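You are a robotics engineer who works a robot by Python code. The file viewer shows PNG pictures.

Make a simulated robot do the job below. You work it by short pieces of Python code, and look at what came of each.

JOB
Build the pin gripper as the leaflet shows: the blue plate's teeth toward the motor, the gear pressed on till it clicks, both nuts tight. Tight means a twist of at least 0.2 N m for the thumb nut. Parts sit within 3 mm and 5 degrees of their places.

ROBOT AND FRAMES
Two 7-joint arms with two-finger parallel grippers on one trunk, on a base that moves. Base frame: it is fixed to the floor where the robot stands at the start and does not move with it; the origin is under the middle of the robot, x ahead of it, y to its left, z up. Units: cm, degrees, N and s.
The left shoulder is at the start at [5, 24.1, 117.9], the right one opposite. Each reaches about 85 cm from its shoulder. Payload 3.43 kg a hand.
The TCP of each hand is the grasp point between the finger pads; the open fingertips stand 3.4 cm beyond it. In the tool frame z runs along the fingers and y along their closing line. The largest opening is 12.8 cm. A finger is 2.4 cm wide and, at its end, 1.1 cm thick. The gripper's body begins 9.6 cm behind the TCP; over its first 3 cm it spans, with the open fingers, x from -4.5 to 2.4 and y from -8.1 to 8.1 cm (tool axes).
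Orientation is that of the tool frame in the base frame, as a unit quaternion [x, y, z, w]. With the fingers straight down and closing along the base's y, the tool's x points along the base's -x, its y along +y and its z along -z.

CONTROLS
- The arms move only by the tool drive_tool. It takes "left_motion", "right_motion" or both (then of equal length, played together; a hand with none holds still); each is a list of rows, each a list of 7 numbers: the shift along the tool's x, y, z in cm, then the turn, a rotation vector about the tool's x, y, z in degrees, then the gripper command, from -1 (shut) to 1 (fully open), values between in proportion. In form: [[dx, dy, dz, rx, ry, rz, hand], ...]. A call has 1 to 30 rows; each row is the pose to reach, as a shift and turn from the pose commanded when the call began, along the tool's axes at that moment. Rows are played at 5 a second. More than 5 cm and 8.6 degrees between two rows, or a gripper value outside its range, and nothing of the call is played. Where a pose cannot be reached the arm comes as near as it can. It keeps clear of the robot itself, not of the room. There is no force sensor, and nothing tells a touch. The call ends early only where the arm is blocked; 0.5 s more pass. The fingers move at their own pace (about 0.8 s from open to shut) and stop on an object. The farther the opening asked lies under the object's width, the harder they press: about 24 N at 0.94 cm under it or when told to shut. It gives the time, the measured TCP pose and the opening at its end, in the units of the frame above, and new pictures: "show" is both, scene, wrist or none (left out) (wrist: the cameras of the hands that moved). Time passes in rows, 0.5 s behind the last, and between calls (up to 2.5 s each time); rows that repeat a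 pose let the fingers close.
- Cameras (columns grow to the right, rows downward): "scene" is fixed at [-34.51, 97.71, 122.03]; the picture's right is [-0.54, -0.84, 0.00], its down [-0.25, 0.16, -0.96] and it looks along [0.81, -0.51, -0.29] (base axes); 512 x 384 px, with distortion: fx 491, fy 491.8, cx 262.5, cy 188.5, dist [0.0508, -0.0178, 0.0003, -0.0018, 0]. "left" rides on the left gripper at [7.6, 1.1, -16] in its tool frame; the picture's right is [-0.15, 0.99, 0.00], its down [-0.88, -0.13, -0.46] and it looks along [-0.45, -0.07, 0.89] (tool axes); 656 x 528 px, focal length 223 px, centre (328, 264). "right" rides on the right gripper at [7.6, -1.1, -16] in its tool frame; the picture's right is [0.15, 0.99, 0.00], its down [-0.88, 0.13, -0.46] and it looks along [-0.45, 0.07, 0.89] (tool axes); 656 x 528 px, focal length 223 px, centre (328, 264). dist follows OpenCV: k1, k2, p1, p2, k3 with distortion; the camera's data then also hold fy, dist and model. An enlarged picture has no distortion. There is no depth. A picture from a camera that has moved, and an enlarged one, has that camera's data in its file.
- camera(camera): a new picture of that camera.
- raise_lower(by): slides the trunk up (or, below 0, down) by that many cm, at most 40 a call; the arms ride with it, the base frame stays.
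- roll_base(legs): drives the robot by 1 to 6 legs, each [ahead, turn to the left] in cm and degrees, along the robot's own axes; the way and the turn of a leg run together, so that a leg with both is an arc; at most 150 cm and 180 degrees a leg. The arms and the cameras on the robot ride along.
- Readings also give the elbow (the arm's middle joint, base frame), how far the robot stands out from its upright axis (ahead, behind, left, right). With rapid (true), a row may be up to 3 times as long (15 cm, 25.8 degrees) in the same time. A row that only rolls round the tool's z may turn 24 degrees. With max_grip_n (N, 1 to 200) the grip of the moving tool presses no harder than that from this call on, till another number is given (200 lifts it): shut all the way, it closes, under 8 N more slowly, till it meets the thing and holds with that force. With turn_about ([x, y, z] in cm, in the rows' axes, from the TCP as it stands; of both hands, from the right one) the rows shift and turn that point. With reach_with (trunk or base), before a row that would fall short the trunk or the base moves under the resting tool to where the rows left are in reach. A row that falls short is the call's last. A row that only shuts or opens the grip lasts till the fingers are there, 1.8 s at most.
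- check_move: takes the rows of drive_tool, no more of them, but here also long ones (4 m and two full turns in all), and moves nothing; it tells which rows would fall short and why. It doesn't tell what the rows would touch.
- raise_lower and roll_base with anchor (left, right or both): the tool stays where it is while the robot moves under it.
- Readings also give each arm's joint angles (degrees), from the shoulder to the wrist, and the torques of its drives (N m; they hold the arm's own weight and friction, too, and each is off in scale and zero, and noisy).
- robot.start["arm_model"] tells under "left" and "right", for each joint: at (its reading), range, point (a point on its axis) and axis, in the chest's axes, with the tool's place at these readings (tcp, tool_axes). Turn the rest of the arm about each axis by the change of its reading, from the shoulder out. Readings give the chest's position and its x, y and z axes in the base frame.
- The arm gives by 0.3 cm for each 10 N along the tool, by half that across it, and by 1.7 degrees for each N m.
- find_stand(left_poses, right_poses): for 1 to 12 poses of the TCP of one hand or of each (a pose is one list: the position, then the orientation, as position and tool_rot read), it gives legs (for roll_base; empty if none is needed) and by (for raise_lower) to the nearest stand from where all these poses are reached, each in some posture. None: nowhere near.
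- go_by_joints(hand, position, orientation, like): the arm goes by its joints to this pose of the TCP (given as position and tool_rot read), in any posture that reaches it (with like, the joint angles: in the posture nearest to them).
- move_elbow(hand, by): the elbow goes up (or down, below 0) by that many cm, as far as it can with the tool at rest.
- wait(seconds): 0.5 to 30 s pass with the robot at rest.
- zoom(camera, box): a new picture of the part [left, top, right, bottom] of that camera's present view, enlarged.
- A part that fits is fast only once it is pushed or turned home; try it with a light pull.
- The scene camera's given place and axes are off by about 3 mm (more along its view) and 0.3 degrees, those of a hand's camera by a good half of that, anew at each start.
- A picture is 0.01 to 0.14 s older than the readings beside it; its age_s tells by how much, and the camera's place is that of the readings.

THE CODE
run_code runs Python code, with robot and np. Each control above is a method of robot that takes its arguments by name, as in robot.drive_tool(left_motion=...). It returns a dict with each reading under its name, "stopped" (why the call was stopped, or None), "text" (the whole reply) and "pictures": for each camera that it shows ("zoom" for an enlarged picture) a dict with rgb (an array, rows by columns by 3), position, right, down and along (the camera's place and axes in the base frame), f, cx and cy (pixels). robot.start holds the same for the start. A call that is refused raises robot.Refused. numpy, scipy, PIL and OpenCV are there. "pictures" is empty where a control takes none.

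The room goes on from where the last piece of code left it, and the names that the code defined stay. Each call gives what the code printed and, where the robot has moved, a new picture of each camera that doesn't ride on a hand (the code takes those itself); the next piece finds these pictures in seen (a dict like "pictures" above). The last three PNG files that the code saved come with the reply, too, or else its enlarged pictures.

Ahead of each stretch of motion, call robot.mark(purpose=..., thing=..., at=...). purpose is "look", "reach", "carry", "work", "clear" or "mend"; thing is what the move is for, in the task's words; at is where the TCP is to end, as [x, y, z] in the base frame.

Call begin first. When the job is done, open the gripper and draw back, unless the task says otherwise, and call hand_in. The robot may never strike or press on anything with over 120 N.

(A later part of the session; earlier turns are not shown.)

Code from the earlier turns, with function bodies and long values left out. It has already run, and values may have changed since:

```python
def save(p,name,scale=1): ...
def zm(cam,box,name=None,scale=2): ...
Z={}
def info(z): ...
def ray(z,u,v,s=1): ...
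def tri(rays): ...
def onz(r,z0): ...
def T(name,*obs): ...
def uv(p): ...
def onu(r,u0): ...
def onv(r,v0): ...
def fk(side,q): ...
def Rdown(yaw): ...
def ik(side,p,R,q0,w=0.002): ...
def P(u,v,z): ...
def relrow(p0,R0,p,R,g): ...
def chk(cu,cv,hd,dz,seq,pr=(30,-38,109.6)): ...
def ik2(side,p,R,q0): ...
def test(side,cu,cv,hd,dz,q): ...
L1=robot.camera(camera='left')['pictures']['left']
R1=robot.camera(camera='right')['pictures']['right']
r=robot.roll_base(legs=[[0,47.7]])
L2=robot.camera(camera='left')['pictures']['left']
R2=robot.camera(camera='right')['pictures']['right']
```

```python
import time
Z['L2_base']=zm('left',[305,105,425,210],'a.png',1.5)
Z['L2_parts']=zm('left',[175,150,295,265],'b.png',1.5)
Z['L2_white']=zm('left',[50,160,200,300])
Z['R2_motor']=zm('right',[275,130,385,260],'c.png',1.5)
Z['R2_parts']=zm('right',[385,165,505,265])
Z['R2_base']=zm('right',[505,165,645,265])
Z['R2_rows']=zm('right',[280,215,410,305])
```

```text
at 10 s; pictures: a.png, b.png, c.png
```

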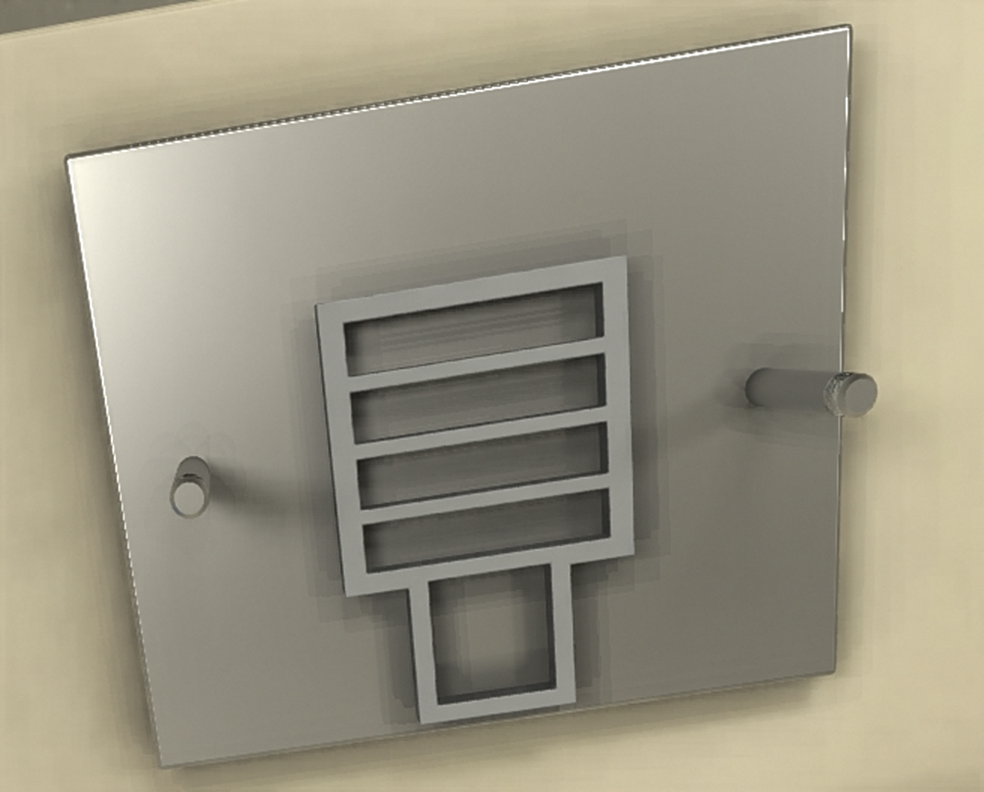

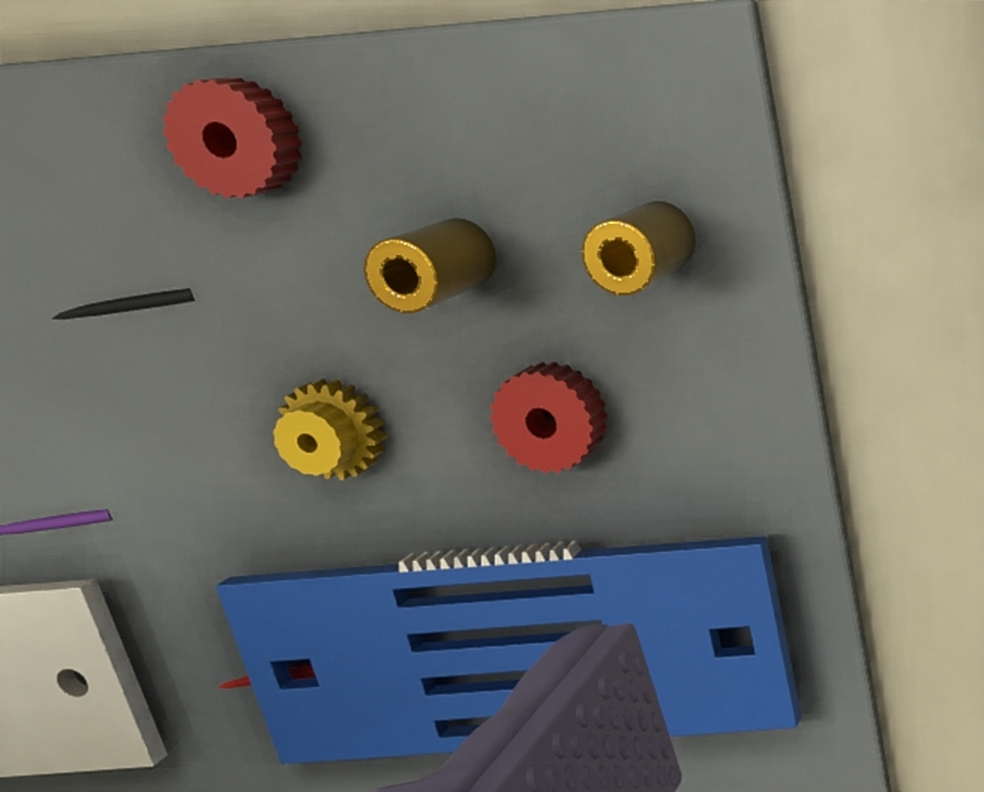

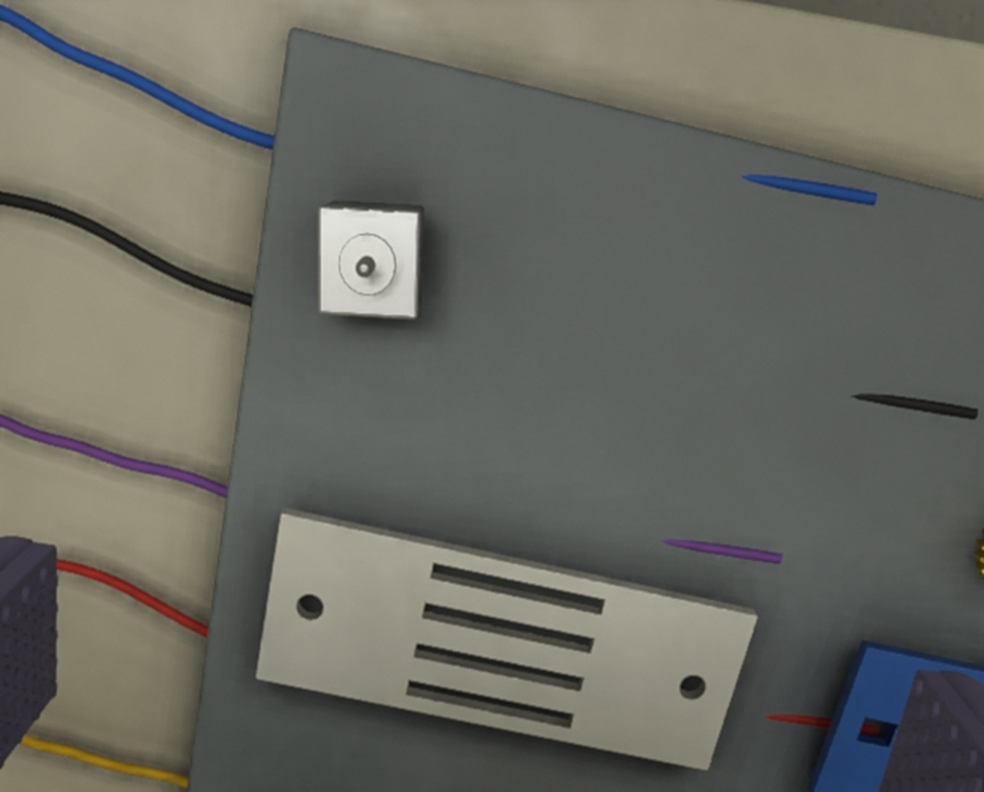

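```python
def zp(k,u,v,z0): return onz(ray(Z[k],u,v,2 if k[0]=='S' else 1.5),z0)
np.set_printoptions(suppress=True,precision=3,linewidth=160)
for nm,pts,z0 in [('frame',[(316,305),(626,255),(634,554),(346,597)],82.6),('s1',[(344,323),(603,282),(604,336),(348,377)],82.6),('s2',[(350,392),(605,352),(606,406),(354,445)],82.6),('s4',[(362,524),(609,487),(610,538),(367,574)],82.6),('pocket',[(428,582),(551,563),(556,688),(438,705)],82.6),('plate',[(65,158),(851,24),(834,673),(161,768)],81.6),('posts',[(189,497),(857,395)],88.2)]:
    print(nm,[uv(zp('L2_base',u,v,z0)).tolist() for u,v in pts])
print('row3 holder',[uv(zp('L1_r34',u,v,81.4)).tolist() for u,v in [(615,97),(681,156),(505,401),(443,350)]])
print('row3 hole',[uv(zp('L1_r34',u,v,81.4)).tolist() for u,v in [(620,125),(463,347),(501,378)]])
print('row3 body',[uv(zp('L1_r34',u,v,82.9)).tolist() for u,v in [(626,127),(659,156),(502,376),(469,347)]])
print('row3 pins',[uv(zp('L1_r34',u,v,88.7)).tolist() for u,v in [(663,135),(502,358)]])
print('white',[uv(zp('L1_white',u,v,82.38)).tolist() for u,v in [(730,63),(913,233),(605,731),(437,609),(793,201),(545,632),(643,271),(660,286),(553,478),(537,466),(773,382),(788,396),(678,577)]])
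print('blue',[uv(zp('L2_parts',u,v,82.38)).tolist() for u,v in [(218,586),(768,543),(799,725),(282,764),(272,661),(311,658),(319,686),(280,689),(709,630),(752,625),(755,654),(715,657),(393,590),(591,575),(594,592),(398,607),(400,562),(573,548)]])
T('gear top',('L2_parts',307,443),('S_motor',189,400))
T('sp1',('L2_parts',618,257),('S_motor',105,463),('R_parts',718,261))
T('nut2',('L2_parts',541,423),('S_motor',45,480),('L_parts',470,292))
save(Z['R2_parts'],'a.png',1.5);save(Z['R2_rows'],'b.png',1.5);save(Z['R1_rows'],'c.png',1.5)
```

```text
frame [[46.13, 29.19, 82.6], [46.11, 35.98, 82.6], [52.28, 36.0, 82.6], [52.3, 29.21, 82.6]]
s1 [[46.56, 29.76, 82.6], [46.56, 35.47, 82.6], [47.62, 35.45, 82.6], [47.65, 29.74, 82.6]]
s2 [[47.95, 29.75, 82.6], [47.94, 35.47, 82.6], [49.04, 35.45, 82.6], [49.05, 29.73, 82.6]]
s4 [[50.75, 29.75, 82.6], [50.75, 35.47, 82.6], [51.85, 35.45, 82.6], [51.86, 29.76, 82.6]]
pocket [[52.23, 31.17, 82.6], [52.21, 34.06, 82.6], [55.09, 34.05, 82.6], [55.1, 31.18, 82.6]]
plate [[42.55, 24.14, 81.6], [42.47, 41.03, 81.6], [55.89, 41.05, 81.6], [55.89, 24.2, 81.6]]
posts [[49.2, 25.97, 88.2], [49.18, 39.16, 88.2]]
row3 holder [[68.91, -5.81, 81.4], [70.87, -5.88, 81.4], [70.47, -12.42, 81.4], [68.57, -12.33, 81.4]]
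row3 hole [[69.33, -6.18, 81.4], [68.93, -12.0, 81.4], [70.09, -12.05, 81.4]]
row3 body [[69.41, -6.31, 82.9], [70.35, -6.34, 82.9], [70.01, -11.97, 82.9], [69.01, -11.89, 82.9]]
row3 pins [[69.84, -6.7, 88.7], [69.5, -11.59, 88.7]]
white [[57.45, -5.58, 82.38], [63.24, -5.92, 82.38], [62.23, -21.81, 82.38], [56.47, -21.5, 82.38], [60.23, -7.12, 82.38], [59.43, -20.28, 82.38], [57.67, -10.68, 82.38], [58.21, -10.72, 82.38], [57.83, -16.46, 82.38], [57.31, -16.44, 82.38], [61.86, -10.92, 82.38], [62.38, -10.97, 82.38], [62.03, -16.72, 82.38]]
blue [[57.76, -1.45, 82.38], [58.71, 14.62, 82.38], [64.42, 14.14, 82.38], [63.51, -1.85, 82.38], [60.21, -0.82, 82.38], [60.28, 0.36, 82.38], [61.18, 0.25, 82.38], [61.11, -0.94, 82.38], [61.06, 12.25, 82.38], [61.08, 13.54, 82.38], [61.98, 13.4, 82.38], [61.91, 12.2, 82.38], [58.58, 3.52, 82.38], [58.94, 9.33, 82.38], [59.45, 9.26, 82.38], [59.1, 3.47, 82.38], [57.79, 4.02, 82.38], [58.08, 9.06, 82.38]]
gear top [50.38 19.82 82.48] [0.05, 0.05]
sp1 [43.3  28.9  84.81] [0.13, 0.12, 0.12]
nut2 [48.83 25.96 81.96] [0.07, 0.05, 0.06]
at 10 s; pictures: a.png, b.png, c.png
```

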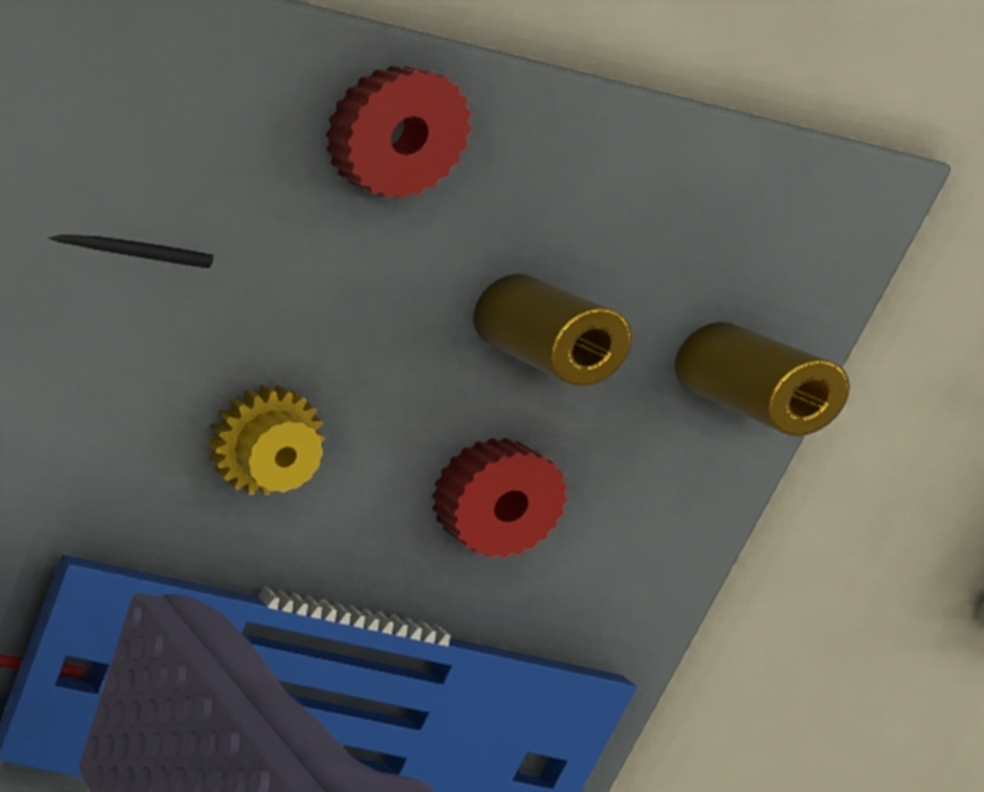

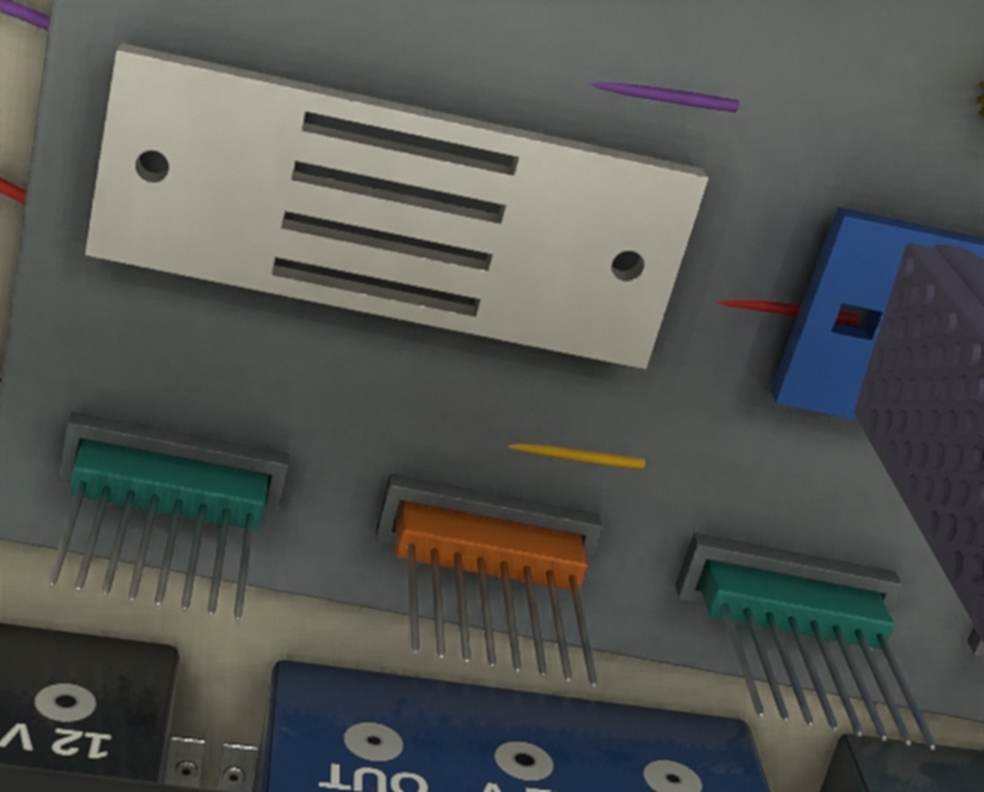

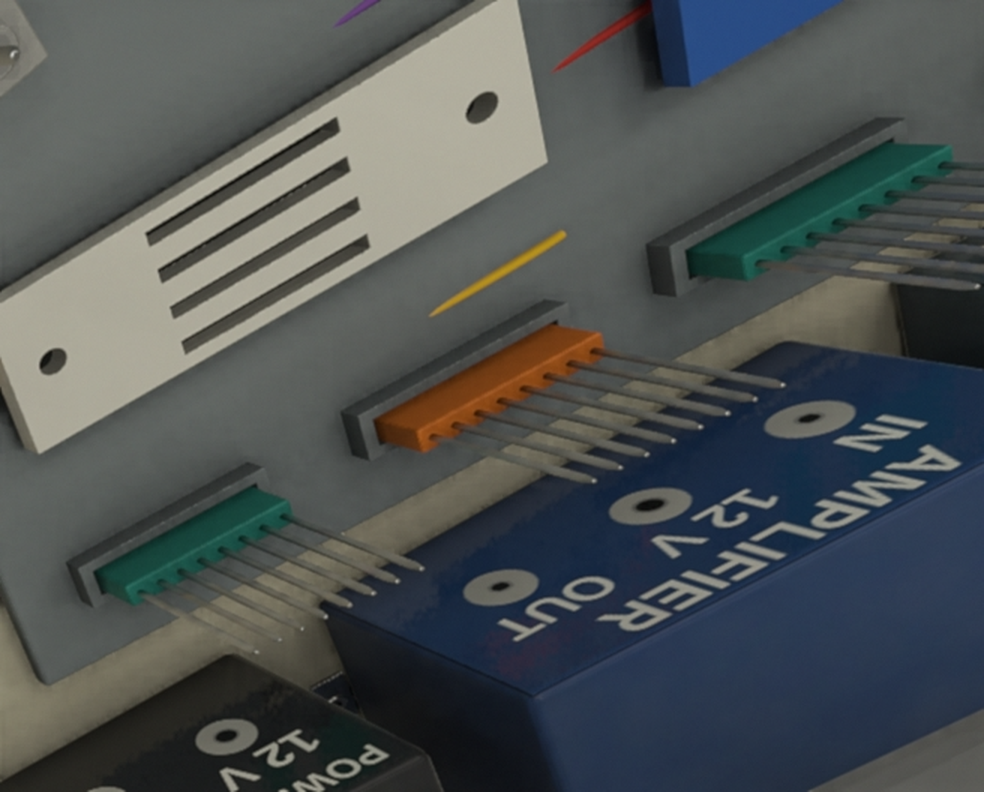

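```python
src=r'''
import numpy as np, cv2
from scipy.spatial.transform import Rotation as Rot
from scipy.optimize import least_squares
from scipy.ndimage import map_coordinates, gaussian_filter
from PIL import Image, ImageDraw
PAR={}   # all parameters by name
def vec(pre,n=6): return np.array([PAR.get(f'{pre}.{i}',0.) for i in range(n)])
def setvec(pre,x):
    for i,a in enumerate(x): PAR[f'{pre}.{i}']=float(a)
def keys(pre,idx=range(6)): return [f'{pre}.{i}' for i in idx]
def rv(x):
    return cv2.Rodrigues(np.radians(np.array(x,float)))[0]
def camnom(z):
    R=np.c_[z['right'],z['down'],z['along']]; u,_,vt=np.linalg.svd(R); return np.array(z['position'],float),u@vt
def cam(z):
    if '_nom' not in z: z['_nom']=camnom(z)
    C,R=z['_nom']; m=vec('m_'+z['cam'])
    C=C+R@m[:3]; R=R@rv(m[3:])
    if z.get('st'):
        s=vec('st_'+z['st']); C=C+s[:3]; R=rv(s[3:])@R
    return C,R
def proj(z,X,CR=None):
    C,R=CR or cam(z); Y=(np.atleast_2d(X)-C)@R
    f=z['f']*(1+PAR.get('f_'+z['cam'],0.))
    return np.c_[z['cx']+f*Y[:,0]/Y[:,2],z['cy']+f*Y[:,1]/Y[:,2]]
def cray(z,u,v,s=1.5):
    C,R=cam(z); f=z['f']*(1+PAR.get('f_'+z['cam'],0.))
    d=R@np.array([((u+.5)/s-z['cx'])/f,((v+.5)/s-z['cy'])/f,1]); return C,d/np.linalg.norm(d)
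def solve(resf,free,prior=None,loss='soft_l1',cov=False):
    prior=prior or {}
    x0=np.array([PAR.get(k,0.) for k in free])
    pk=[k for k in prior]
    def f(x):
        for k,a in zip(free,x): PAR[k]=a
        r=resf()
        if loss=='soft_l1': r=np.sign(r)*np.sqrt(2*np.log1p(r*r/2))   # cauchy
        return np.r_[r,[(PAR.get(k,0.)-prior[k][0])/prior[k][1] for k in pk]]
    x=x0.copy(); r=f(x); lam=1e-6
    for it in range(12):
        J=np.array([(f(x+1e-4*e)-r)/1e-4 for e in np.eye(len(x))]).T
        H=J.T@J
        for _ in range(8):
            dx=-np.linalg.solve(H+lam*np.diag(np.diag(H))+1e-6*np.eye(len(x)),J.T@r)
            r2=f(x+dx)
            if r2@r2<=r@r: break
            lam=lam*30+1e-4
        imp=r@r-r2@r2
        if imp<0: break
        x=x+dx; r=r2; lam/=10
        if np.abs(dx).max()<1e-3 or imp<1e-4*(r@r): break
    f(x)
    return dict(zip(free,np.sqrt(np.diag(np.linalg.inv(H+1e-6*np.eye(len(x)))))))
'''
open('/workdir/vis.py','w').write(src); exec(src)
for k,z in Z.items():
    z['cam']={'L':'left','R':'right','S':'scene'}[k[0]]
    z['st']=None if k[0]=='S' else k.split('_')[0]
OBS={
'bc1':[('L_base',122,366),('R_base',166,251),('S_base',951,409),('L2_base',67,160)],
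'bc2':[('L_base',680,39),('R_base',837,136),('S_base',528,678),('L2_base',850,27)],
'bc3':[('L_base',833,520),('R_base',664,591),('S_base',39,499),('L2_base',834,673)],
'bc4':[('L_base',334,768),('R_base',83,678),('S_base',489,270),('L2_base',161,768)],
'pR':[('L_base',281,588),('R_base',386,549),('S_base',675,97),('L2_base',189,497)],
'pL':[('L_base',765,331),('R_base',957,460),('S_base',325,267),('L2_base',857,395)],
'f1':[('L_base',337,399),('R_base',361,353),('S_base',702,398),('L2_base',316,305)],
'f2':[('L_base',559,277),('R_base',627,310),('S_base',529,495),('L2_base',626,255)],
'fm1':[('L_base',517,672),('R_base',334,647),('L2_base',421,723)],
'fm2':[('L_base',630,617),('R_base',469,626),('S_base',240,366),('L2_base',575,702)],
'shaft':[('L_motor',225,501),('R_motor',251,375),('S_motor',765,135),('L1_white',122,347),('R2_motor',364,267)],
'mc1':[('L_motor',263,399),('R_motor',296,277),('S_motor',796,207),('L1_white',116,271),('R2_motor',419,210)],
'mc2':[('L_motor',363,480),('R_motor',332,377),('S_motor',698,196),('L1_white',222,330),('R2_motor',416,317)],
'sp1':[('L_parts',486,150),('R_parts',718,261),('S_motor',105,463),('L2_parts',618,257),('R2_parts',809,398)],
'sp2':[('L_parts',327,220),('R_parts',516,281),('S_motor',231,406),('L2_parts',401,275),('R2_parts',591,347)],
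'n1':[('L_parts',165,157),('R_parts',316,156),('S_motor',448,487),('L2_parts',219,139),('R2_parts',409,135)],
'n2':[('L_parts',470,292),('S_motor',45,480),('L2_parts',541,423),('R2_parts',511,506)],
'gear':[('L2_parts',307,443),('S_motor',189,400),('R2_parts',286,456)],
'bh1':[('L_parts',674,417),('S_rows',529,494),('L2_parts',733,641),('R2_parts',540,770)],
'bh2':[('R_parts',208,584),('S_rows',860,362),('L2_parts',295,674),('R2_rows',856,321)],
'wh1':[('R_motor',820,623),('S_motor',180,278),('L1_white',793,201),('R2_motor',692,686),('L2_parts',72,683),('R2_rows',627,265),('R1_rows',482,107)],
'wh2':[('R_motor',328,669),('S_motor',423,181),('L1_white',545,632),('R2_motor',310,607),('R2_rows',152,166),('R1_rows',52,361)],
'r3a':[('L1_r34',663,135),('R2_rows',594,684),('R1_rows',783,385),('S_rows',705,16)],
'r3b':[('L1_r34',502,358),('R2_rows',415,652),('R1_rows',595,481)],
'r4a':[('L1_r34',363,555),('R2_rows',239,616),('R1_rows',422,569)],
'r4b':[('L1_r34',234,736),('R2_rows',53,584),('R1_rows',257,653)],
'r2a':[('L1_r12',460,370),('R2_rows',933,747),('S_rows',475,87)],
'r2b':[('L1_r12',276,629),('R2_rows',761,715),('S_rows',596,52),('R1_rows',979,287)],
'r1b':[('L1_r12',665,82),('S_rows',354,125)],
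}
sc=lambda k:2 if k[0]=='S' else 1.5
for n,o in OBS.items(): setvec('p_'+n,tri([cray(Z[k],u,v,sc(k)) for k,u,v in o])[0])
def resP():
    CR={k:cam(z) for k,z in Z.items()}
    return np.concatenate([(proj(Z[k],vec('p_'+n,3),CR[k])[0]-(np.array([u,v])+.5)/sc(k))/0.8 for n,o in OBS.items() for k,u,v in o])
PRI={}
for c,a,b in [('left',.17,.17),('right',.17,.17),('scene',.35,.3)]:
    for i in range(6): PRI[f'm_{c}.{i}']=(0,a if i<3 else b)
for s in ['L','R','L1','R1','L2','R2']:
    for i in range(6): PRI[f'st_{s}.{i}']=(0,.06 if i<3 else .06)
free=list(PRI)+[k for n in OBS for k in keys('p_'+n,range(3))]
sd=solve(resP,free,PRI)
r_=resP(); print('rms',np.sqrt((r_**2).mean()),np.abs(r_).max())
for c in ['m_left','m_right','m_scene']+['st_'+s for s in ['L','R','L1','R1','L2','R2']]: print(c,vec(c),np.array([sd[k] for k in keys(c)]))
for n in OBS: print(n,vec('p_'+n,3),uv(vec('p_'+n,3)))
```

```text
rms 0.5850911258758165 2.794775222584427
m_left [ 0.031 -0.038  0.08   0.011 -0.036  0.038] [0.109 0.108 0.119 0.103 0.101 0.088]
m_right [-0.177  0.082 -0.027 -0.027 -0.172 -0.088] [0.095 0.106 0.117 0.1   0.089 0.081]
m_scene [ 0.336 -0.095 -0.174  0.021 -0.25   0.227] [0.195 0.213 0.23  0.1   0.089 0.122]
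st_L [-0.     0.058  0.032  0.066  0.005 -0.03 ] [0.048 0.047 0.044 0.049 0.053 0.041]
st_R [ 0.025 -0.028  0.017 -0.023 -0.006 -0.011] [0.049 0.048 0.047 0.049 0.051 0.046]
st_L1 [-0.063 -0.023 -0.007 -0.013  0.045  0.032] [0.052 0.052 0.049 0.055 0.055 0.049]
st_R1 [ 0.023  0.02  -0.005 -0.003 -0.029  0.011] [0.054 0.054 0.054 0.053 0.055 0.053]
st_L2 [ 0.043  0.011 -0.036 -0.021 -0.045 -0.009] [0.048 0.049 0.042 0.051 0.053 0.043]
st_R2 [-0.016 -0.028 -0.004 -0.02   0.021 -0.   ] [0.05  0.049 0.045 0.051 0.053 0.045]
bc1 [32.734 36.513 81.389] [42.67 24.16 81.39]
bc2 [27.317 52.486 81.428] [42.63 41.03 81.43]
bc3 [39.974 56.755 81.442] [55.99 41.04 81.44]
bc4 [45.324 40.794 81.475] [55.97 24.21 81.47]
pR [38.418 40.351 88.06 ] [49.28 25.99 88.06]
pL [34.199 52.828 88.107] [49.26 39.16 88.11]
f1 [34.483 42.437 82.43 ] [46.22 29.22 82.43]
f2 [32.326 48.841 82.507] [46.22 35.98 82.51]
fm1 [42.868 46.85  82.447] [55.57 30.73 82.45]
fm2 [41.675 50.407 82.489] [55.58 34.48 82.49]
shaft [51.953 -3.061 85.741] [ 48.26 -19.47  85.74]
mc1 [50.158 -2.38  84.149] [ 46.78 -18.25  84.15]
mc2 [52.652 -1.24  84.163] [ 49.51 -17.97  84.16]
sp1 [43.49 28.83 84.66] [50.41 13.45 84.66]
sp2 [44.922 23.52  84.639] [50.08  7.96 84.64]
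n1 [42.964 17.959 82.03 ] [46.45  3.32 82.03]
n2 [48.826 26.119 82.051] [54.61  9.18 82.05]
gear [50.408 19.96  82.539] [54.14  2.84 82.54]
bh1 [54.276 31.793 82.259] [61.58 12.82 82.26]
bh2 [57.738 19.021 82.205] [60.79 -0.39 82.21]
wh1 [59.265 12.464 82.198] [60.14 -7.09 82.2 ]
wh2 [62.718 -0.32  82.162] [ 59.34 -20.31  82.16]
r3a [68.257 15.925 88.442] [69.77 -6.68 88.44]
r3b [69.519 11.171 88.462] [ 69.45 -11.59  88.46]
r4a [70.773  6.543 88.402] [ 69.16 -16.37  88.4 ]
r4b [72.058  1.797 88.417] [ 68.87 -21.28  88.42]
r2a [65.75  25.205 88.478] [70.36  2.92 88.48]
r2b [67.024 20.465 88.463] [70.05 -1.98 88.46]
r1b [64.504 29.822 88.495] [70.65  7.69 88.49]
at 10 s; pictures: none, as the robot has not moved
```

```python
src2=r'''
def D(k): return PAR['d.'+k]
class Geo:
    def __init__(s): s.P=[];s.T=[];s.r=[];s.tag=[];s.box=[];s.cyl=[]
    def seg(s,a,b,n,r=0,tag='',m=.08):
        a=np.array(a,float);b=np.array(b,float);t=np.linspace(m,1-m,n)[:,None] if n>1 else np.array([[.5]])
        s.P.append(a+t*(b-a)); s.T.append(np.tile((b-a)/np.linalg.norm(b-a),(n,1))); s.r.append(np.full(n,float(r))); s.tag+=[tag]*n
    def rect(s,cx,cy,z,a,b,na,nb,tag='',m=.15):
        for sg in(-1,1):
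            s.seg([cx-a/2,cy+sg*b/2,z],[cx+a/2,cy+sg*b/2,z],na,tag=tag,m=max(m,.6/(na+1))); s.seg([cx+sg*a/2,cy-b/2,z],[cx+sg*a/2,cy+b/2,z],nb,tag=tag,m=max(m/2,.6/(nb+1)))
    def verts(s,cx,cy,z0,z1,a,b,n,tag=''):
        for i in(-1,1):
            for j in(-1,1): s.seg([cx+i*a/2,cy+j*b/2,z0],[cx+i*a/2,cy+j*b/2,z1],n,tag=tag,m=.2)
    def circ(s,cx,cy,z,r,n,tag=''):
        t=(np.arange(n)+.5)*2*np.pi/n
        s.P.append(np.c_[cx+r*np.cos(t),cy+r*np.sin(t),np.full(n,z)]); s.T.append(np.c_[-np.sin(t),np.cos(t),0*t]); s.r.append(np.zeros(n)); s.tag+=[tag]*n
    def sil(s,cx,cy,z0,z1,r,n,tag=''):
        for sg in(-1,1): s.seg([cx,cy,z0],[cx,cy,z1],n,r=sg*r,tag=tag)
    def B(s,cx,cy,z0,z1,a,b): s.box.append(([cx-a/2,cy-b/2,z0],[cx+a/2,cy+b/2,z1]))
    def Cy(s,cx,cy,z0,z1,r): s.cyl.append((cx,cy,z0,z1,r))
    def done(s): s.P=np.vstack(s.P);s.T=np.vstack(s.T);s.r=np.concatenate(s.r);s.tag=np.array(s.tag);return s
def g_base():
    g=Geo(); h=D('fh'); p=D('pitch')
    g.rect(0,0,0,D('ba'),D('bb'),14,16,'plate'); g.B(0,0,-D('bh'),0,D('ba'),D('bb'))
    g.rect(0,0,h,D('fa'),D('fb'),10,10,'frame'); g.B(0,0,0,h,D('fa'),D('fb'))
    for i in range(4): g.rect((i-1.5)*p,0,h,D('sa'),D('sb'),3,10,'slot')
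    g.rect(D('px'),0,h,D('pa'),D('pa'),7,7,'pocket'); g.rect(D('px'),0,h,D('po'),D('po'),7,7,'pocketo'); g.B(D('px'),0,0,h,D('po'),D('po'))
    for sg in(-1,1):
        g.sil(0,sg*D('py'),0.3,5.3,D('pr'),12,'post'); g.Cy(0,sg*D('py'),0,D('ph'),D('pr')); g.circ(0,sg*D('py'),D('ph'),D('prt'),12,'posttop')
    g.done(); g.skip=((g.tag=='frame')&(g.P[:,0]>3)&(np.abs(g.P[:,1])<2.1))|((g.tag=='pocketo')&(g.P[:,0]<3.3))
    return g
def g_row():
    g=Geo(); a,b,h=D('ra'),D('rb'),D('rh')
    g.rect(0,0,h,a,b,3,12,'top'); g.rect(0,0,0,a,b,3,14,'bot'); g.verts(0,0,0,h,a,b,6,'vert'); g.B(0,0,0,h,a,b)
    for i in range(8):
        y=(i-3.5)*D('pp'); g.sil(0,y,h+.3,D('rH')-.6,D('rr'),7,'pin'); g.Cy(0,y,h,D('rH'),D('rr'))
    return g.done()
def g_holder():
    g=Geo(); h=D('hh'); g.rect(0,0,h,D('ha'),D('hb'),4,10,'top'); g.rect(0,0,0,D('ha'),D('hb'),4,10,'bot'); g.B(0,0,0,h,D('ha'),D('hb')); return g.done()
def g_motor():
    g=Geo(); a,h=D('ma'),D('mh')
    g.rect(0,0,h,a,a,8,8,'top'); g.rect(0,0,0,a,a,8,8,'bot'); g.verts(0,0,0,h-.5,a,a,8,'vert'); g.B(0,0,0,h,a,a)
    g.circ(0,0,D('mbh'),D('mbr'),16,'boss'); g.Cy(0,0,h,D('mbh'),D('mbr')); g.sil(0,0,D('mbh')+.1,D('mH')-.3,D('msr'),5,'shaft'); g.Cy(0,0,h,D('mH'),D('msr'))
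    return g.done()
def g_spacer():
    g=Geo(); r,h=D('spr'),D('sph'); g.circ(0,0,h,r,24,'top'); g.circ(0,0,h,D('spi'),16,'hole'); g.circ(0,0,0,r,24,'bot'); g.sil(0,0,0,h,r,12,'side'); g.Cy(0,0,0,h,r); return g.done()
def g_nut():
    g=Geo(); r,h=D('nr'),D('nh'); g.circ(0,0,h,r,48,'top'); g.circ(0,0,h,D('ni'),24,'hole'); g.circ(0,0,0,r,48,'bot'); g.sil(0,0,0,h,r,5,'side'); g.Cy(0,0,0,h,r); return g.done()
def g_gear():
    g=Geo(); r,h=D('gr'),D('gh'); g.circ(0,0,h,r,32,'top'); g.circ(0,0,h,D('gi'),16,'hole'); g.sil(0,0,D('gth'),h,r,5,'side'); g.Cy(0,0,0,h,r); g.Cy(0,0,0,D('gth'),D('gR')); return g.done()
def g_plate(k):
    g=Geo(); a,b,h=D(k+'a'),D(k+'b'),D(k+'h')
    g.rect(0,0,h,a,b,10,24,'top'); g.rect(0,0,0,a,b,10,24,'bot'); g.verts(0,0,0,h,a,b,3,'vert'); g.B(0,0,0,h,a,b)
    for i in range(4): g.rect((i-1.5)*D('pitch'),0,h,D(k+'sa'),D(k+'sb'),2,10,'slot')
    for sg in(-1,1):
        if k=='w': g.circ(0,sg*D('py'),h,D('whr'),16,'hole')
        else: g.rect(0,sg*D('py'),h,D('lha'),D('lhb'),3,4,'hole')
    g.done()
    if k=='l':
        g.skip=(g.P[:,0]>a/2-.01)&(np.abs(g.P[:,1])<2.8); g.B(a/2+.15,0,0,h,.3,5.2)
    return g
GB=dict(base=g_base,row=g_row,holder=g_holder,motor=g_motor,spacer=g_spacer,nut=g_nut,gear=g_gear,white=lambda:g_plate('w'),blue=lambda:g_plate('l'))
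_gc={}
def geo(kind):
    key=tuple(PAR[k] for k in DK)
    if kind not in _gc or _gc[kind][0]!=key: _gc[kind]=(key,GB[kind]())
    return _gc[kind][1]
KIND={}
def pose(n):
    x=vec('o_'+n); return x[:3]+[0,0,PAR.get(ZREF.get(n,''),0.)],rv([0,0,x[5]])@rv([x[3],x[4],0])
ZREF={}
def pts(n,C,idx=None):
    g=geo(KIND[n]); t,R=pose(n); sl=slice(None) if idx is None else idx
    X=g.P[sl]@R.T+t; Tn=g.T[sl]@R.T; r=g.r[sl]
    w=np.cross(Tn,X-C); w/=np.linalg.norm(w,axis=1)[:,None]+1e-12
    return X+r[:,None]*w,Tn
def hit_box(C,X,t,R,lo,hi,sh):
    c=(C-t)@R; d=(X-t)@R-c; d=np.where(np.abs(d)<1e-9,1e-9,d)
    a=(np.array(lo)+sh-c)/d; b=(np.array(hi)-sh-c)/d
    t0=np.minimum(a,b).max(1); t1=np.maximum(a,b).min(1)
    return (t0<t1)&(t0<1)&(t1>0)
def hit_cyl(C,X,t,R,cy,sh):
    cx,cyy,z0,z1,r=cy; r=r-sh; c=(C-t)@R; d=(X-t)@R-c; c2=c[:2]-[cx,cyy]
    A=(d[:,:2]**2).sum(1)+1e-12; B=d[:,:2]@c2; Cc=c2@c2-r*r; ds=B*B-A*Cc; sq=np.sqrt(np.maximum(ds,0))
    a=(z0+sh-c[2])/d[:,2]; b=(z1-sh-c[2])/d[:,2]
    t0=np.maximum((-B-sq)/A,np.minimum(a,b)); t1=np.minimum((-B+sq)/A,np.maximum(a,b))
    return (ds>0)&(t0<t1)&(t0<1)&(t1>0)
def hand_boxes(w):
    o=[]
    for s in(-1,1):
        for z0,z1,th in[(-.8,3.4,1.25),(-12,-.8,1.9)]:
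            ys=sorted([s*w/2,s*(w/2+th)]); o.append(([-1.2,ys[0],z0],[1.2,ys[1],z1]))
    o.append(([-4.5,-8.1,-15],[2.4,8.1,-9.6])); return o
def visible(z,n,X,objs,msh=0.04):
    C,_=cam(z); ok=np.ones(len(X),bool)
    for m in objs:
        g=geo(KIND[m]); t,R=pose(m); sh=0.02 if m==n else -msh
        if m!=n and (KIND[m] in('holder','base') or KIND[n] in ('holder','base')): sh=0.005
        for lo,hi in g.box: ok&=~hit_box(C,X,t,R,lo,hi,sh)
        for cy in g.cyl: ok&=~hit_cyl(C,X,t,R,cy,sh)
    for t,R,w in z.get('hands',[]):
        for lo,hi in hand_boxes(w): ok&=~hit_box(C,X,t,R,lo,hi,-0.08)
    return ok
def measure(z,n,objs,rng=4,tags=None,thr=4.,nottags=()):
    CR=cam(z); X,Tn=pts(n,CR[0]); g=geo(KIND[n])
    ok=visible(z,n,X,objs)&(((X-CR[0])@CR[1])[:,2]>2)
    if hasattr(g,'skip'): ok&=~g.skip
    if tags is not None: ok&=np.isin(g.tag,tags)
    ok&=~np.isin(g.tag,list(nottags))
    p=proj(z,X,CR); q=proj(z,X+.01*Tn,CR)-p; L=np.linalg.norm(q,axis=1); tn=q/(L[:,None]+1e-12); nr=np.c_[-tn[:,1],tn[:,0]]
    H,W=z['rgb'].shape[:2]; mg=rng+4
    ok&=(p[:,0]>mg)&(p[:,0]<W-mg)&(p[:,1]>mg)&(p[:,1]<H-mg)&(L/.01*np.linalg.norm(X-CR[0],axis=1)/z['f']>.12)
    idx=np.where(ok)[0]
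    if len(idx)==0: return None
    if '_g' not in z: z['_g']=[gaussian_filter(z['rgb'][:,:,c].astype(np.float32),.6) for c in range(3)]
    s=np.arange(-rng-1,rng+1.01,.25); a=np.linspace(-2,2,5)
    G=p[idx,None,None,:]+s[None,:,None,None]*nr[idx,None,None,:]+a[None,None,:,None]*tn[idx,None,None,:]-.5
    I=np.stack([map_coordinates(c,[G[...,1],G[...,0]],order=1).mean(2) for c in z['_g']],-1)
    gr=np.sqrt(((I[:,4:]-I[:,:-4])**2).mean(-1)); ss=s[2:-2]
    pk=np.zeros_like(gr,bool); pk[:,1:-1]=(gr[:,1:-1]>=gr[:,:-2])&(gr[:,1:-1]>=gr[:,2:])
    sc_=np.where(pk,np.sqrt(gr)*np.exp(-.5*(ss/(rng*.7))**2),0); j=sc_.argmax(1); ar=np.arange(len(idx))
    good=(sc_[ar,j]>0)&(gr[ar,j]>thr)
    w=np.exp(-.5*((ss[None]-ss[j][:,None])/.8)**2)*np.maximum(gr-.5*gr[ar,j][:,None],0); off=(w*ss).sum(1)/(w.sum(1)+1e-9)
    idx=idx[good]
    if len(idx)==0: return None
    return dict(z=z,n=n,idx=idx,p=p[idx]+off[good,None]*nr[idx],nr=nr[idx])
def resM(ms,sig=.6):
    CRs={}; out=[]
    for m in ms:
        z=m['z']
        if id(z) not in CRs: CRs[id(z)]=cam(z)
        CR=CRs[id(z)]; X,_=pts(m['n'],CR[0],m['idx'])
        out.append(((proj(z,X,CR)-m['p'])*m['nr']).sum(1)/sig*m.get('w',1))
    return np.concatenate(out)
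def overlay(z,names,objs,fn,s=1.5,ms=(),crop=None,allpts=False):
    im=Image.fromarray(z['rgb']); im=im.resize((int(im.width*s),int(im.height*s)),Image.LANCZOS); d=ImageDraw.Draw(im); CR=cam(z)
    for n in names:
        X,Tn=pts(n,CR[0]); ok=visible(z,n,X,objs) if not allpts else np.ones(len(X),bool)
        for a,b in zip(proj(z,X[ok]-.04*Tn[ok],CR)*s if ok.any() else [],proj(z,X[ok]+.04*Tn[ok],CR)*s if ok.any() else []): d.line([*(a-.5),*(b-.5)],fill=(0,255,0))
    for m in ms:
        if m['z'] is z:
            for a in m['p']*s-.5: d.point([*a],fill=(255,0,255))
    if crop: im=im.crop([int(c*s) for c in crop])
    im.save(fn)
'''
open('/workdir/vis2.py','w').write(src2); exec(src2)
for k,v in dict(fh=1.0,pitch=1.4,ba=13.35,bb=16.85,bh=1.2,fa=6.15,fb=6.78,sa=1.1,sb=5.7,px=4.45,pa=2.9,po=3.75,py=6.6,pr=.4,ph=6.6,prt=.3,
  ra=1.0,rb=5.6,rh=2.1,pp=.7,rH=7.9,rr=.14,hh=.7,ha=1.95,hb=6.55,ma=2.8,mh=3.6,mbh=3.85,mbr=.8,mH=5.2,msr=.2,spr=.88,sph=4.1,spi=.46,nr=1.45,nh=1.45,ni=.42,gr=.85,gh=2.0,gi=.24,gth=.8,gR=1.3,
  wa=5.8,wb=16,wh=.8,wsa=.52,wsb=5.8,whr=.46,la=5.8,lb=16,lh=.8,lsa=.52,lsb=5.8,lha=.9,lhb=1.25).items(): PAR['d.'+k]=v
DK=[k for k in PAR if k.startswith('d.')]
PAR['zmat']=80.55
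pv=lambda n:vec('p_'+n,3)
def yawof(a,b): d=a-b; return np.degrees(np.arctan2(d[1],d[0]))-90
def addo(n,kind,xy,z,yaw,ref=None):
    KIND[n]=kind; setvec('o_'+n,[xy[0],xy[1],z,0,0,yaw])
    if ref: ZREF[n]=ref
addo('base','base',(pv('pL')+pv('pR'))/2,81.45,yawof(pv('pL'),pv('pR')))
addo('motor','motor',pv('shaft'),0,24.4,'zmat')
for n in('sp1','sp2'): addo(n,'spacer',pv(n),0,0,'zmat')
for n in('n1','n2'): addo(n,'nut',pv(n),0,0,'zmat')
addo('gear','gear',pv('gear'),0,0,'zmat')
addo('white','white',(pv('wh1')+pv('wh2'))/2,.85,yawof(pv('wh1'),pv('wh2')),'zmat')
addo('blue','blue',(pv('bh1')+pv('bh2'))/2,.85,yawof(pv('bh1'),pv('bh2'))+180,'zmat')
d_=(pv('r3a')-pv('r3b'))
for n in '1234':
    c=(pv(f'r{n}a')+pv(f'r{n}b'))/2 if n!='1' else pv('r1b')+d_/2
    addo('r'+n,'row',c,0,15.1,'zmat'); addo('h'+n,'holder',c,0,15.1,'zmat')
OBJ=list(KIND)
def hs(r): return [(np.array(r[s+'_position']),Rot.from_quat(r[s+'_tool_rot']).as_matrix(),r[s+'_gripper_width']) for s in('left','right')]
for k,z in Z.items():
    if k[0]=='S': continue
    C,R=camnom(z); side=z['cam']
    # tool pose from nominal mount
    z0=Z['L_base'] if side=='left' else Z['R_base']; C0,R0_=camnom(z0); t0,Rt0,_=hs(robot.start)[side=='right']
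    Rt=R@R0_.T@Rt0; z['hands']=[(C+R@R0_.T@(t0-C0),Rt,12.8)]
overlay(Z['S_base'],OBJ,OBJ,'a.png',2); overlay(Z['S_rows'],OBJ,OBJ,'b.png',2); overlay(Z['S_motor'],OBJ,OBJ,'c.png',2)
```

```text
at 10 s; pictures: a.png, b.png, c.png
```

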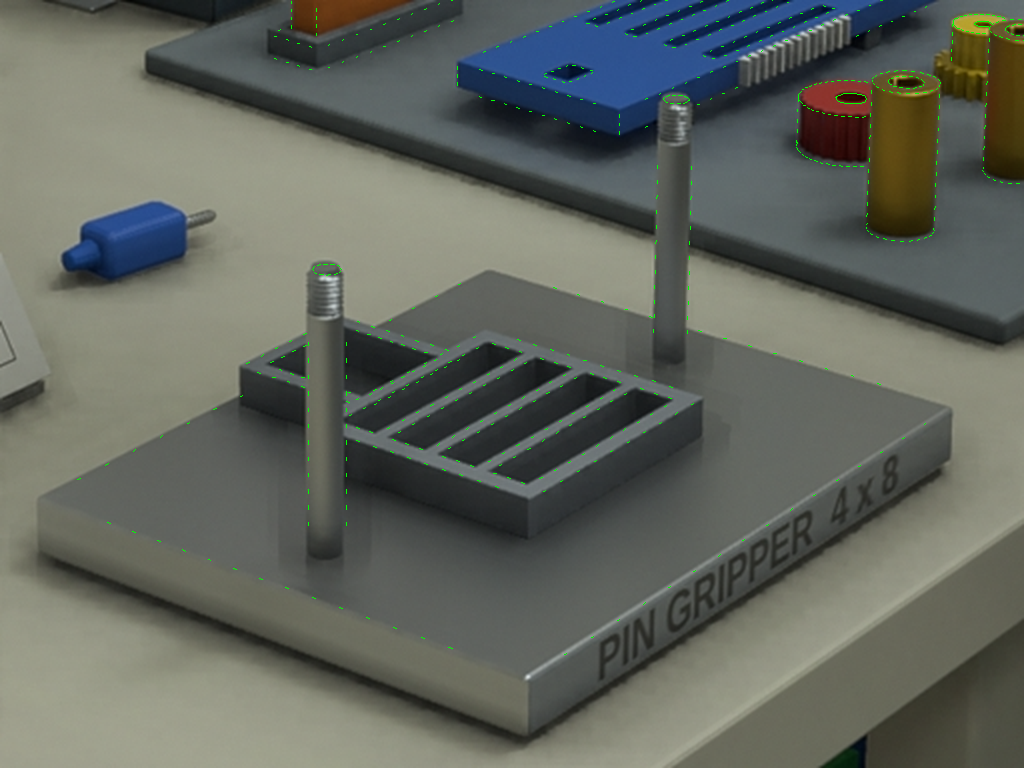

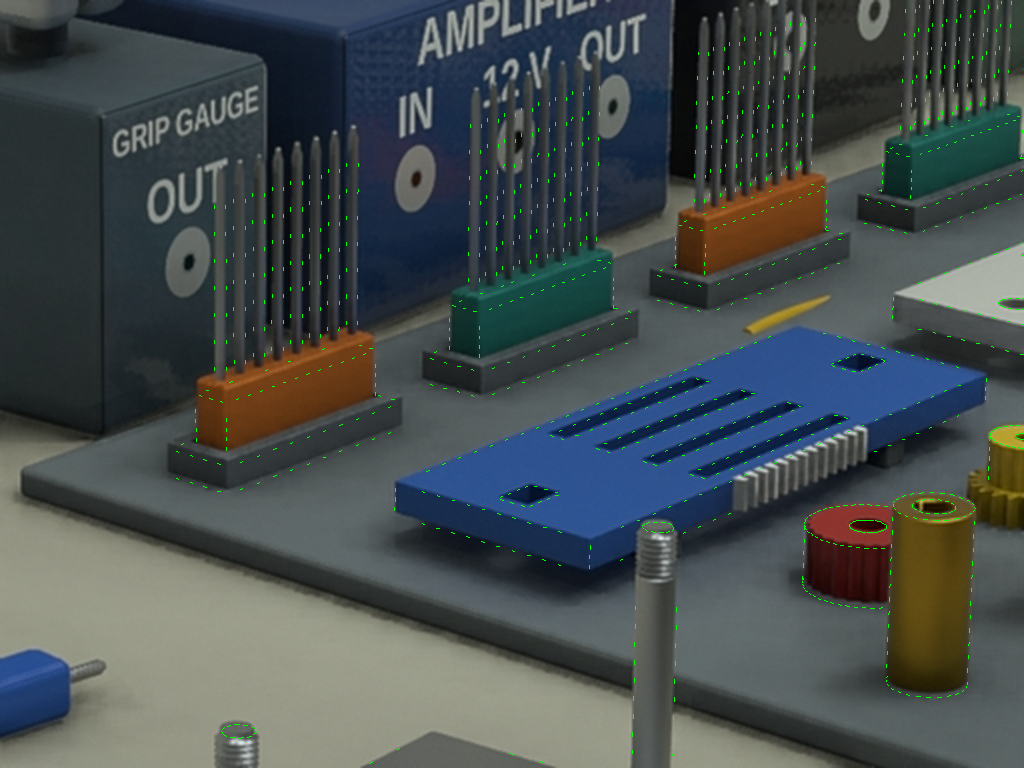

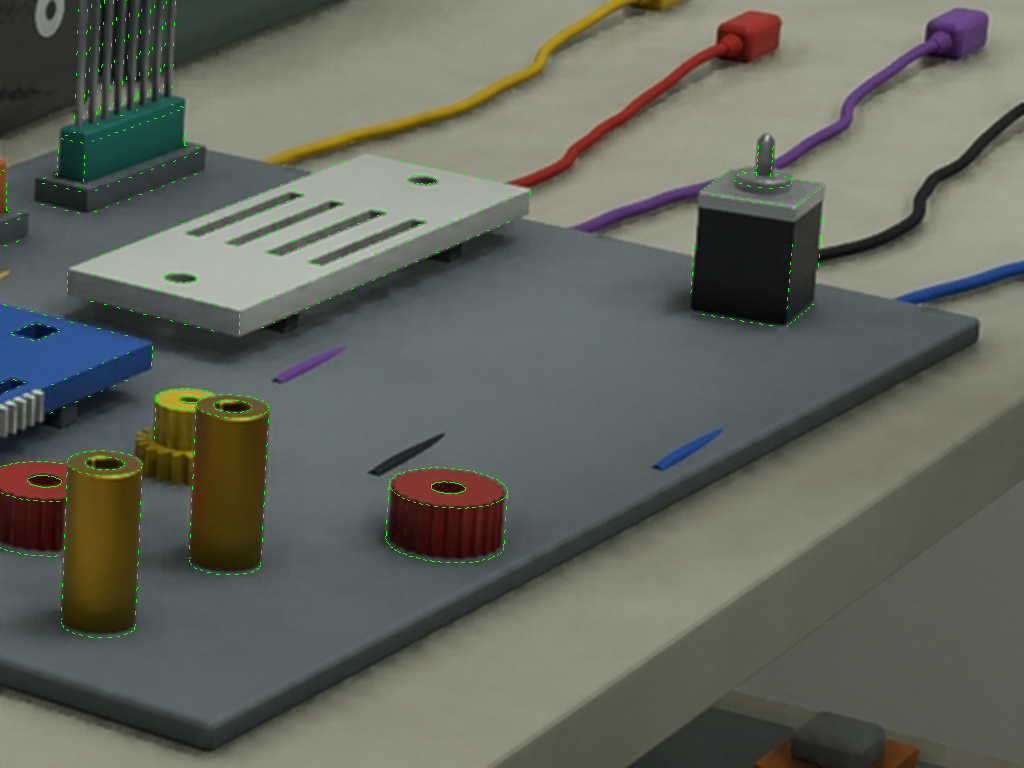

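```python
views=[k for k in Z]
DF=['d.'+k for k in 'fh pitch ba bb fa fb sa sb px pa po py pr ph prt ra rb rh pp rr hh ha hb ma mh mbh mbr msr spr sph spi nr nh ni gr gh gi wa wb wh wsa wsb whr la lb lh lsa lsb lha lhb'.split()]
OF=['zmat']+keys('o_base',[0,1,2,5])
for n in OBJ:
    if n=='base': continue
    k=KIND[n]; OF+=keys('o_'+n,[0,1] if k in('spacer','nut','gear') else [0,1,2,5] if k in('white','blue') else [0,1,5])
PRI2=dict(PRI); PRI2.update({k:(PAR[k],.1) for k in DF})
t0=time.time()
for rng in (3,2):
    MS=[m for k in views for n in OBJ for m in [measure(Z[k],n,OBJ,rng)] if m]
    sd=solve(lambda:resM(MS),list(PRI)+OF+DF,PRI2)
    r_=resM(MS)*.6; print(len(r_),'med',np.median(np.abs(r_)),time.time()-t0)
print({k[2:]:round(PAR[k],3) for k in DF}); print('zmat',PAR['zmat'])
for c in ['m_left','m_right','m_scene']+['st_'+s for s in ['L','R','L1','R1','L2','R2']]: print(c,vec(c),np.array([sd[k] for k in keys(c)]))
for n in OBJ: print(n,pose(n)[0],uv(pose(n)[0]),round(PAR[f'o_{n}.5'],2))
```

```text
12833 med 0.19173206745444718 81.2989559173584
12328 med 0.19050961553730916 115.51459980010986
{'fh': np.float64(1.019), 'pitch': np.float64(1.41), 'ba': np.float64(13.428), 'bb': np.float64(16.952), 'fa': np.float64(6.231), 'fb': np.float64(6.837), 'sa': np.float64(1.096), 'sb': np.float64(5.745), 'px': np.float64(4.472), 'pa': np.float64(2.904), 'po': np.float64(3.798), 'py': np.float64(6.65), 'pr': np.float64(0.396), 'ph': np.float64(6.704), 'prt': np.float64(0.298), 'ra': np.float64(0.998), 'rb': np.float64(5.585), 'rh': np.float64(2.331), 'pp': np.float64(0.705), 'rr': np.float64(0.118), 'hh': np.float64(0.742), 'ha': np.float64(2.013), 'hb': np.float64(6.626), 'ma': np.float64(2.768), 'mh': np.float64(3.573), 'mbh': np.float64(3.959), 'mbr': np.float64(0.776),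 'msr': np.float64(0.243), 'spr': np.float64(0.887), 'sph': np.float64(3.986), 'spi': np.float64(0.425), 'nr': np.float64(1.38), 'nh': np.float64(1.391), 'ni': np.float64(0.415), 'gr': np.float64(0.895), 'gh': np.float64(1.902), 'gi': np.float64(0.256), 'wa': np.float64(5.843), 'wb': np.float64(16.116), 'wh': np.float64(0.774), 'wsa': np.float64(0.54), 'wsb': np.float64(5.84), 'whr': np.float64(0.439), 'la': np.float64(5.828), 'lb': np.float64(16.103), 'lh': np.float64(0.777), 'lsa': np.float64(0.569), 'lsb': np.float64(5.854), 'lha': np.float64(0.906), 'lhb': np.float64(1.211)}
zmat 80.60165648399041
m_left [ 0.6    0.49   0.162  0.012 -0.173  0.159] [0.088 0.093 0.111 0.038 0.048 0.07 ]
m_right [ 0.009  0.607  0.048 -0.039 -0.257 -0.013] [0.073 0.084 0.109 0.037 0.047 0.07 ]
m_scene [-0.745 -0.101 -0.539  0.051 -0.091  0.139] [0.158 0.123 0.162 0.009 0.069 0.023]
st_L [ 0.009  0.144  0.048  0.069 -0.004 -0.06 ] [0.041 0.04  0.035 0.036 0.039 0.034]
st_R [-0.001  0.005  0.047 -0.025 -0.045  0.008] [0.041 0.04  0.036 0.036 0.038 0.035]
st_L1 [-0.056  0.078  0.001  0.037  0.102  0.059] [0.047 0.047 0.035 0.039 0.039 0.034]
st_R1 [0.09  0.152 0.019 0.026 0.013 0.068] [0.047 0.047 0.036 0.036 0.036 0.035]
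st_L2 [ 0.198 -0.057 -0.036 -0.064 -0.109 -0.013] [0.043 0.042 0.035 0.036 0.038 0.034]
st_R2 [ 0.127 -0.153 -0.025 -0.024 -0.007 -0.06 ] [0.043 0.042 0.035 0.036 0.036 0.034]
base [36.946 47.156 81.359] [50.06 32.91 81.36] 18.47
motor [52.537 -2.858 80.602] [ 48.88 -19.47  80.6 ] 24.38
sp1 [44.114 29.239 80.602] [51.14 13.64 80.6 ] 0.0
sp2 [45.542 23.879 80.602] [50.78  8.11 80.6 ] 0.0
n1 [43.553 18.298 80.602] [47.11  3.45 80.6 ] 0.0
n2 [49.47  26.482 80.602] [55.33  9.32 80.6 ] 0.0
gear [51.042 20.282 80.602] [54.85  2.94 80.6 ] 0.0
white [61.631  6.307 81.414] [ 60.42 -13.68  81.41] 14.92
blue [56.694 25.754 81.412] [61.95  6.33 81.41] 194.92
r1 [64.583 32.603 80.602] [71.61 10.3  80.6 ] 14.92
h1 [64.597 32.603 80.602] [71.62 10.3  80.6 ] 14.95
r2 [67.105 23.15  80.602] [70.98  0.54 80.6 ] 14.8
h2 [67.112 23.158 80.602] [70.99  0.54 80.6 ] 14.88
r3 [69.595 13.809 80.602] [70.36 -9.11 80.6 ] 14.87
h3 [69.603 13.813 80.602] [70.37 -9.11 80.6 ] 14.94
r4 [72.116  4.368 80.602] [ 69.74 -18.86  80.6 ] 15.03
h4 [72.12   4.369 80.602] [ 69.75 -18.86  80.6 ] 14.96
at 10 s; pictures: none, as the robot has not moved
```

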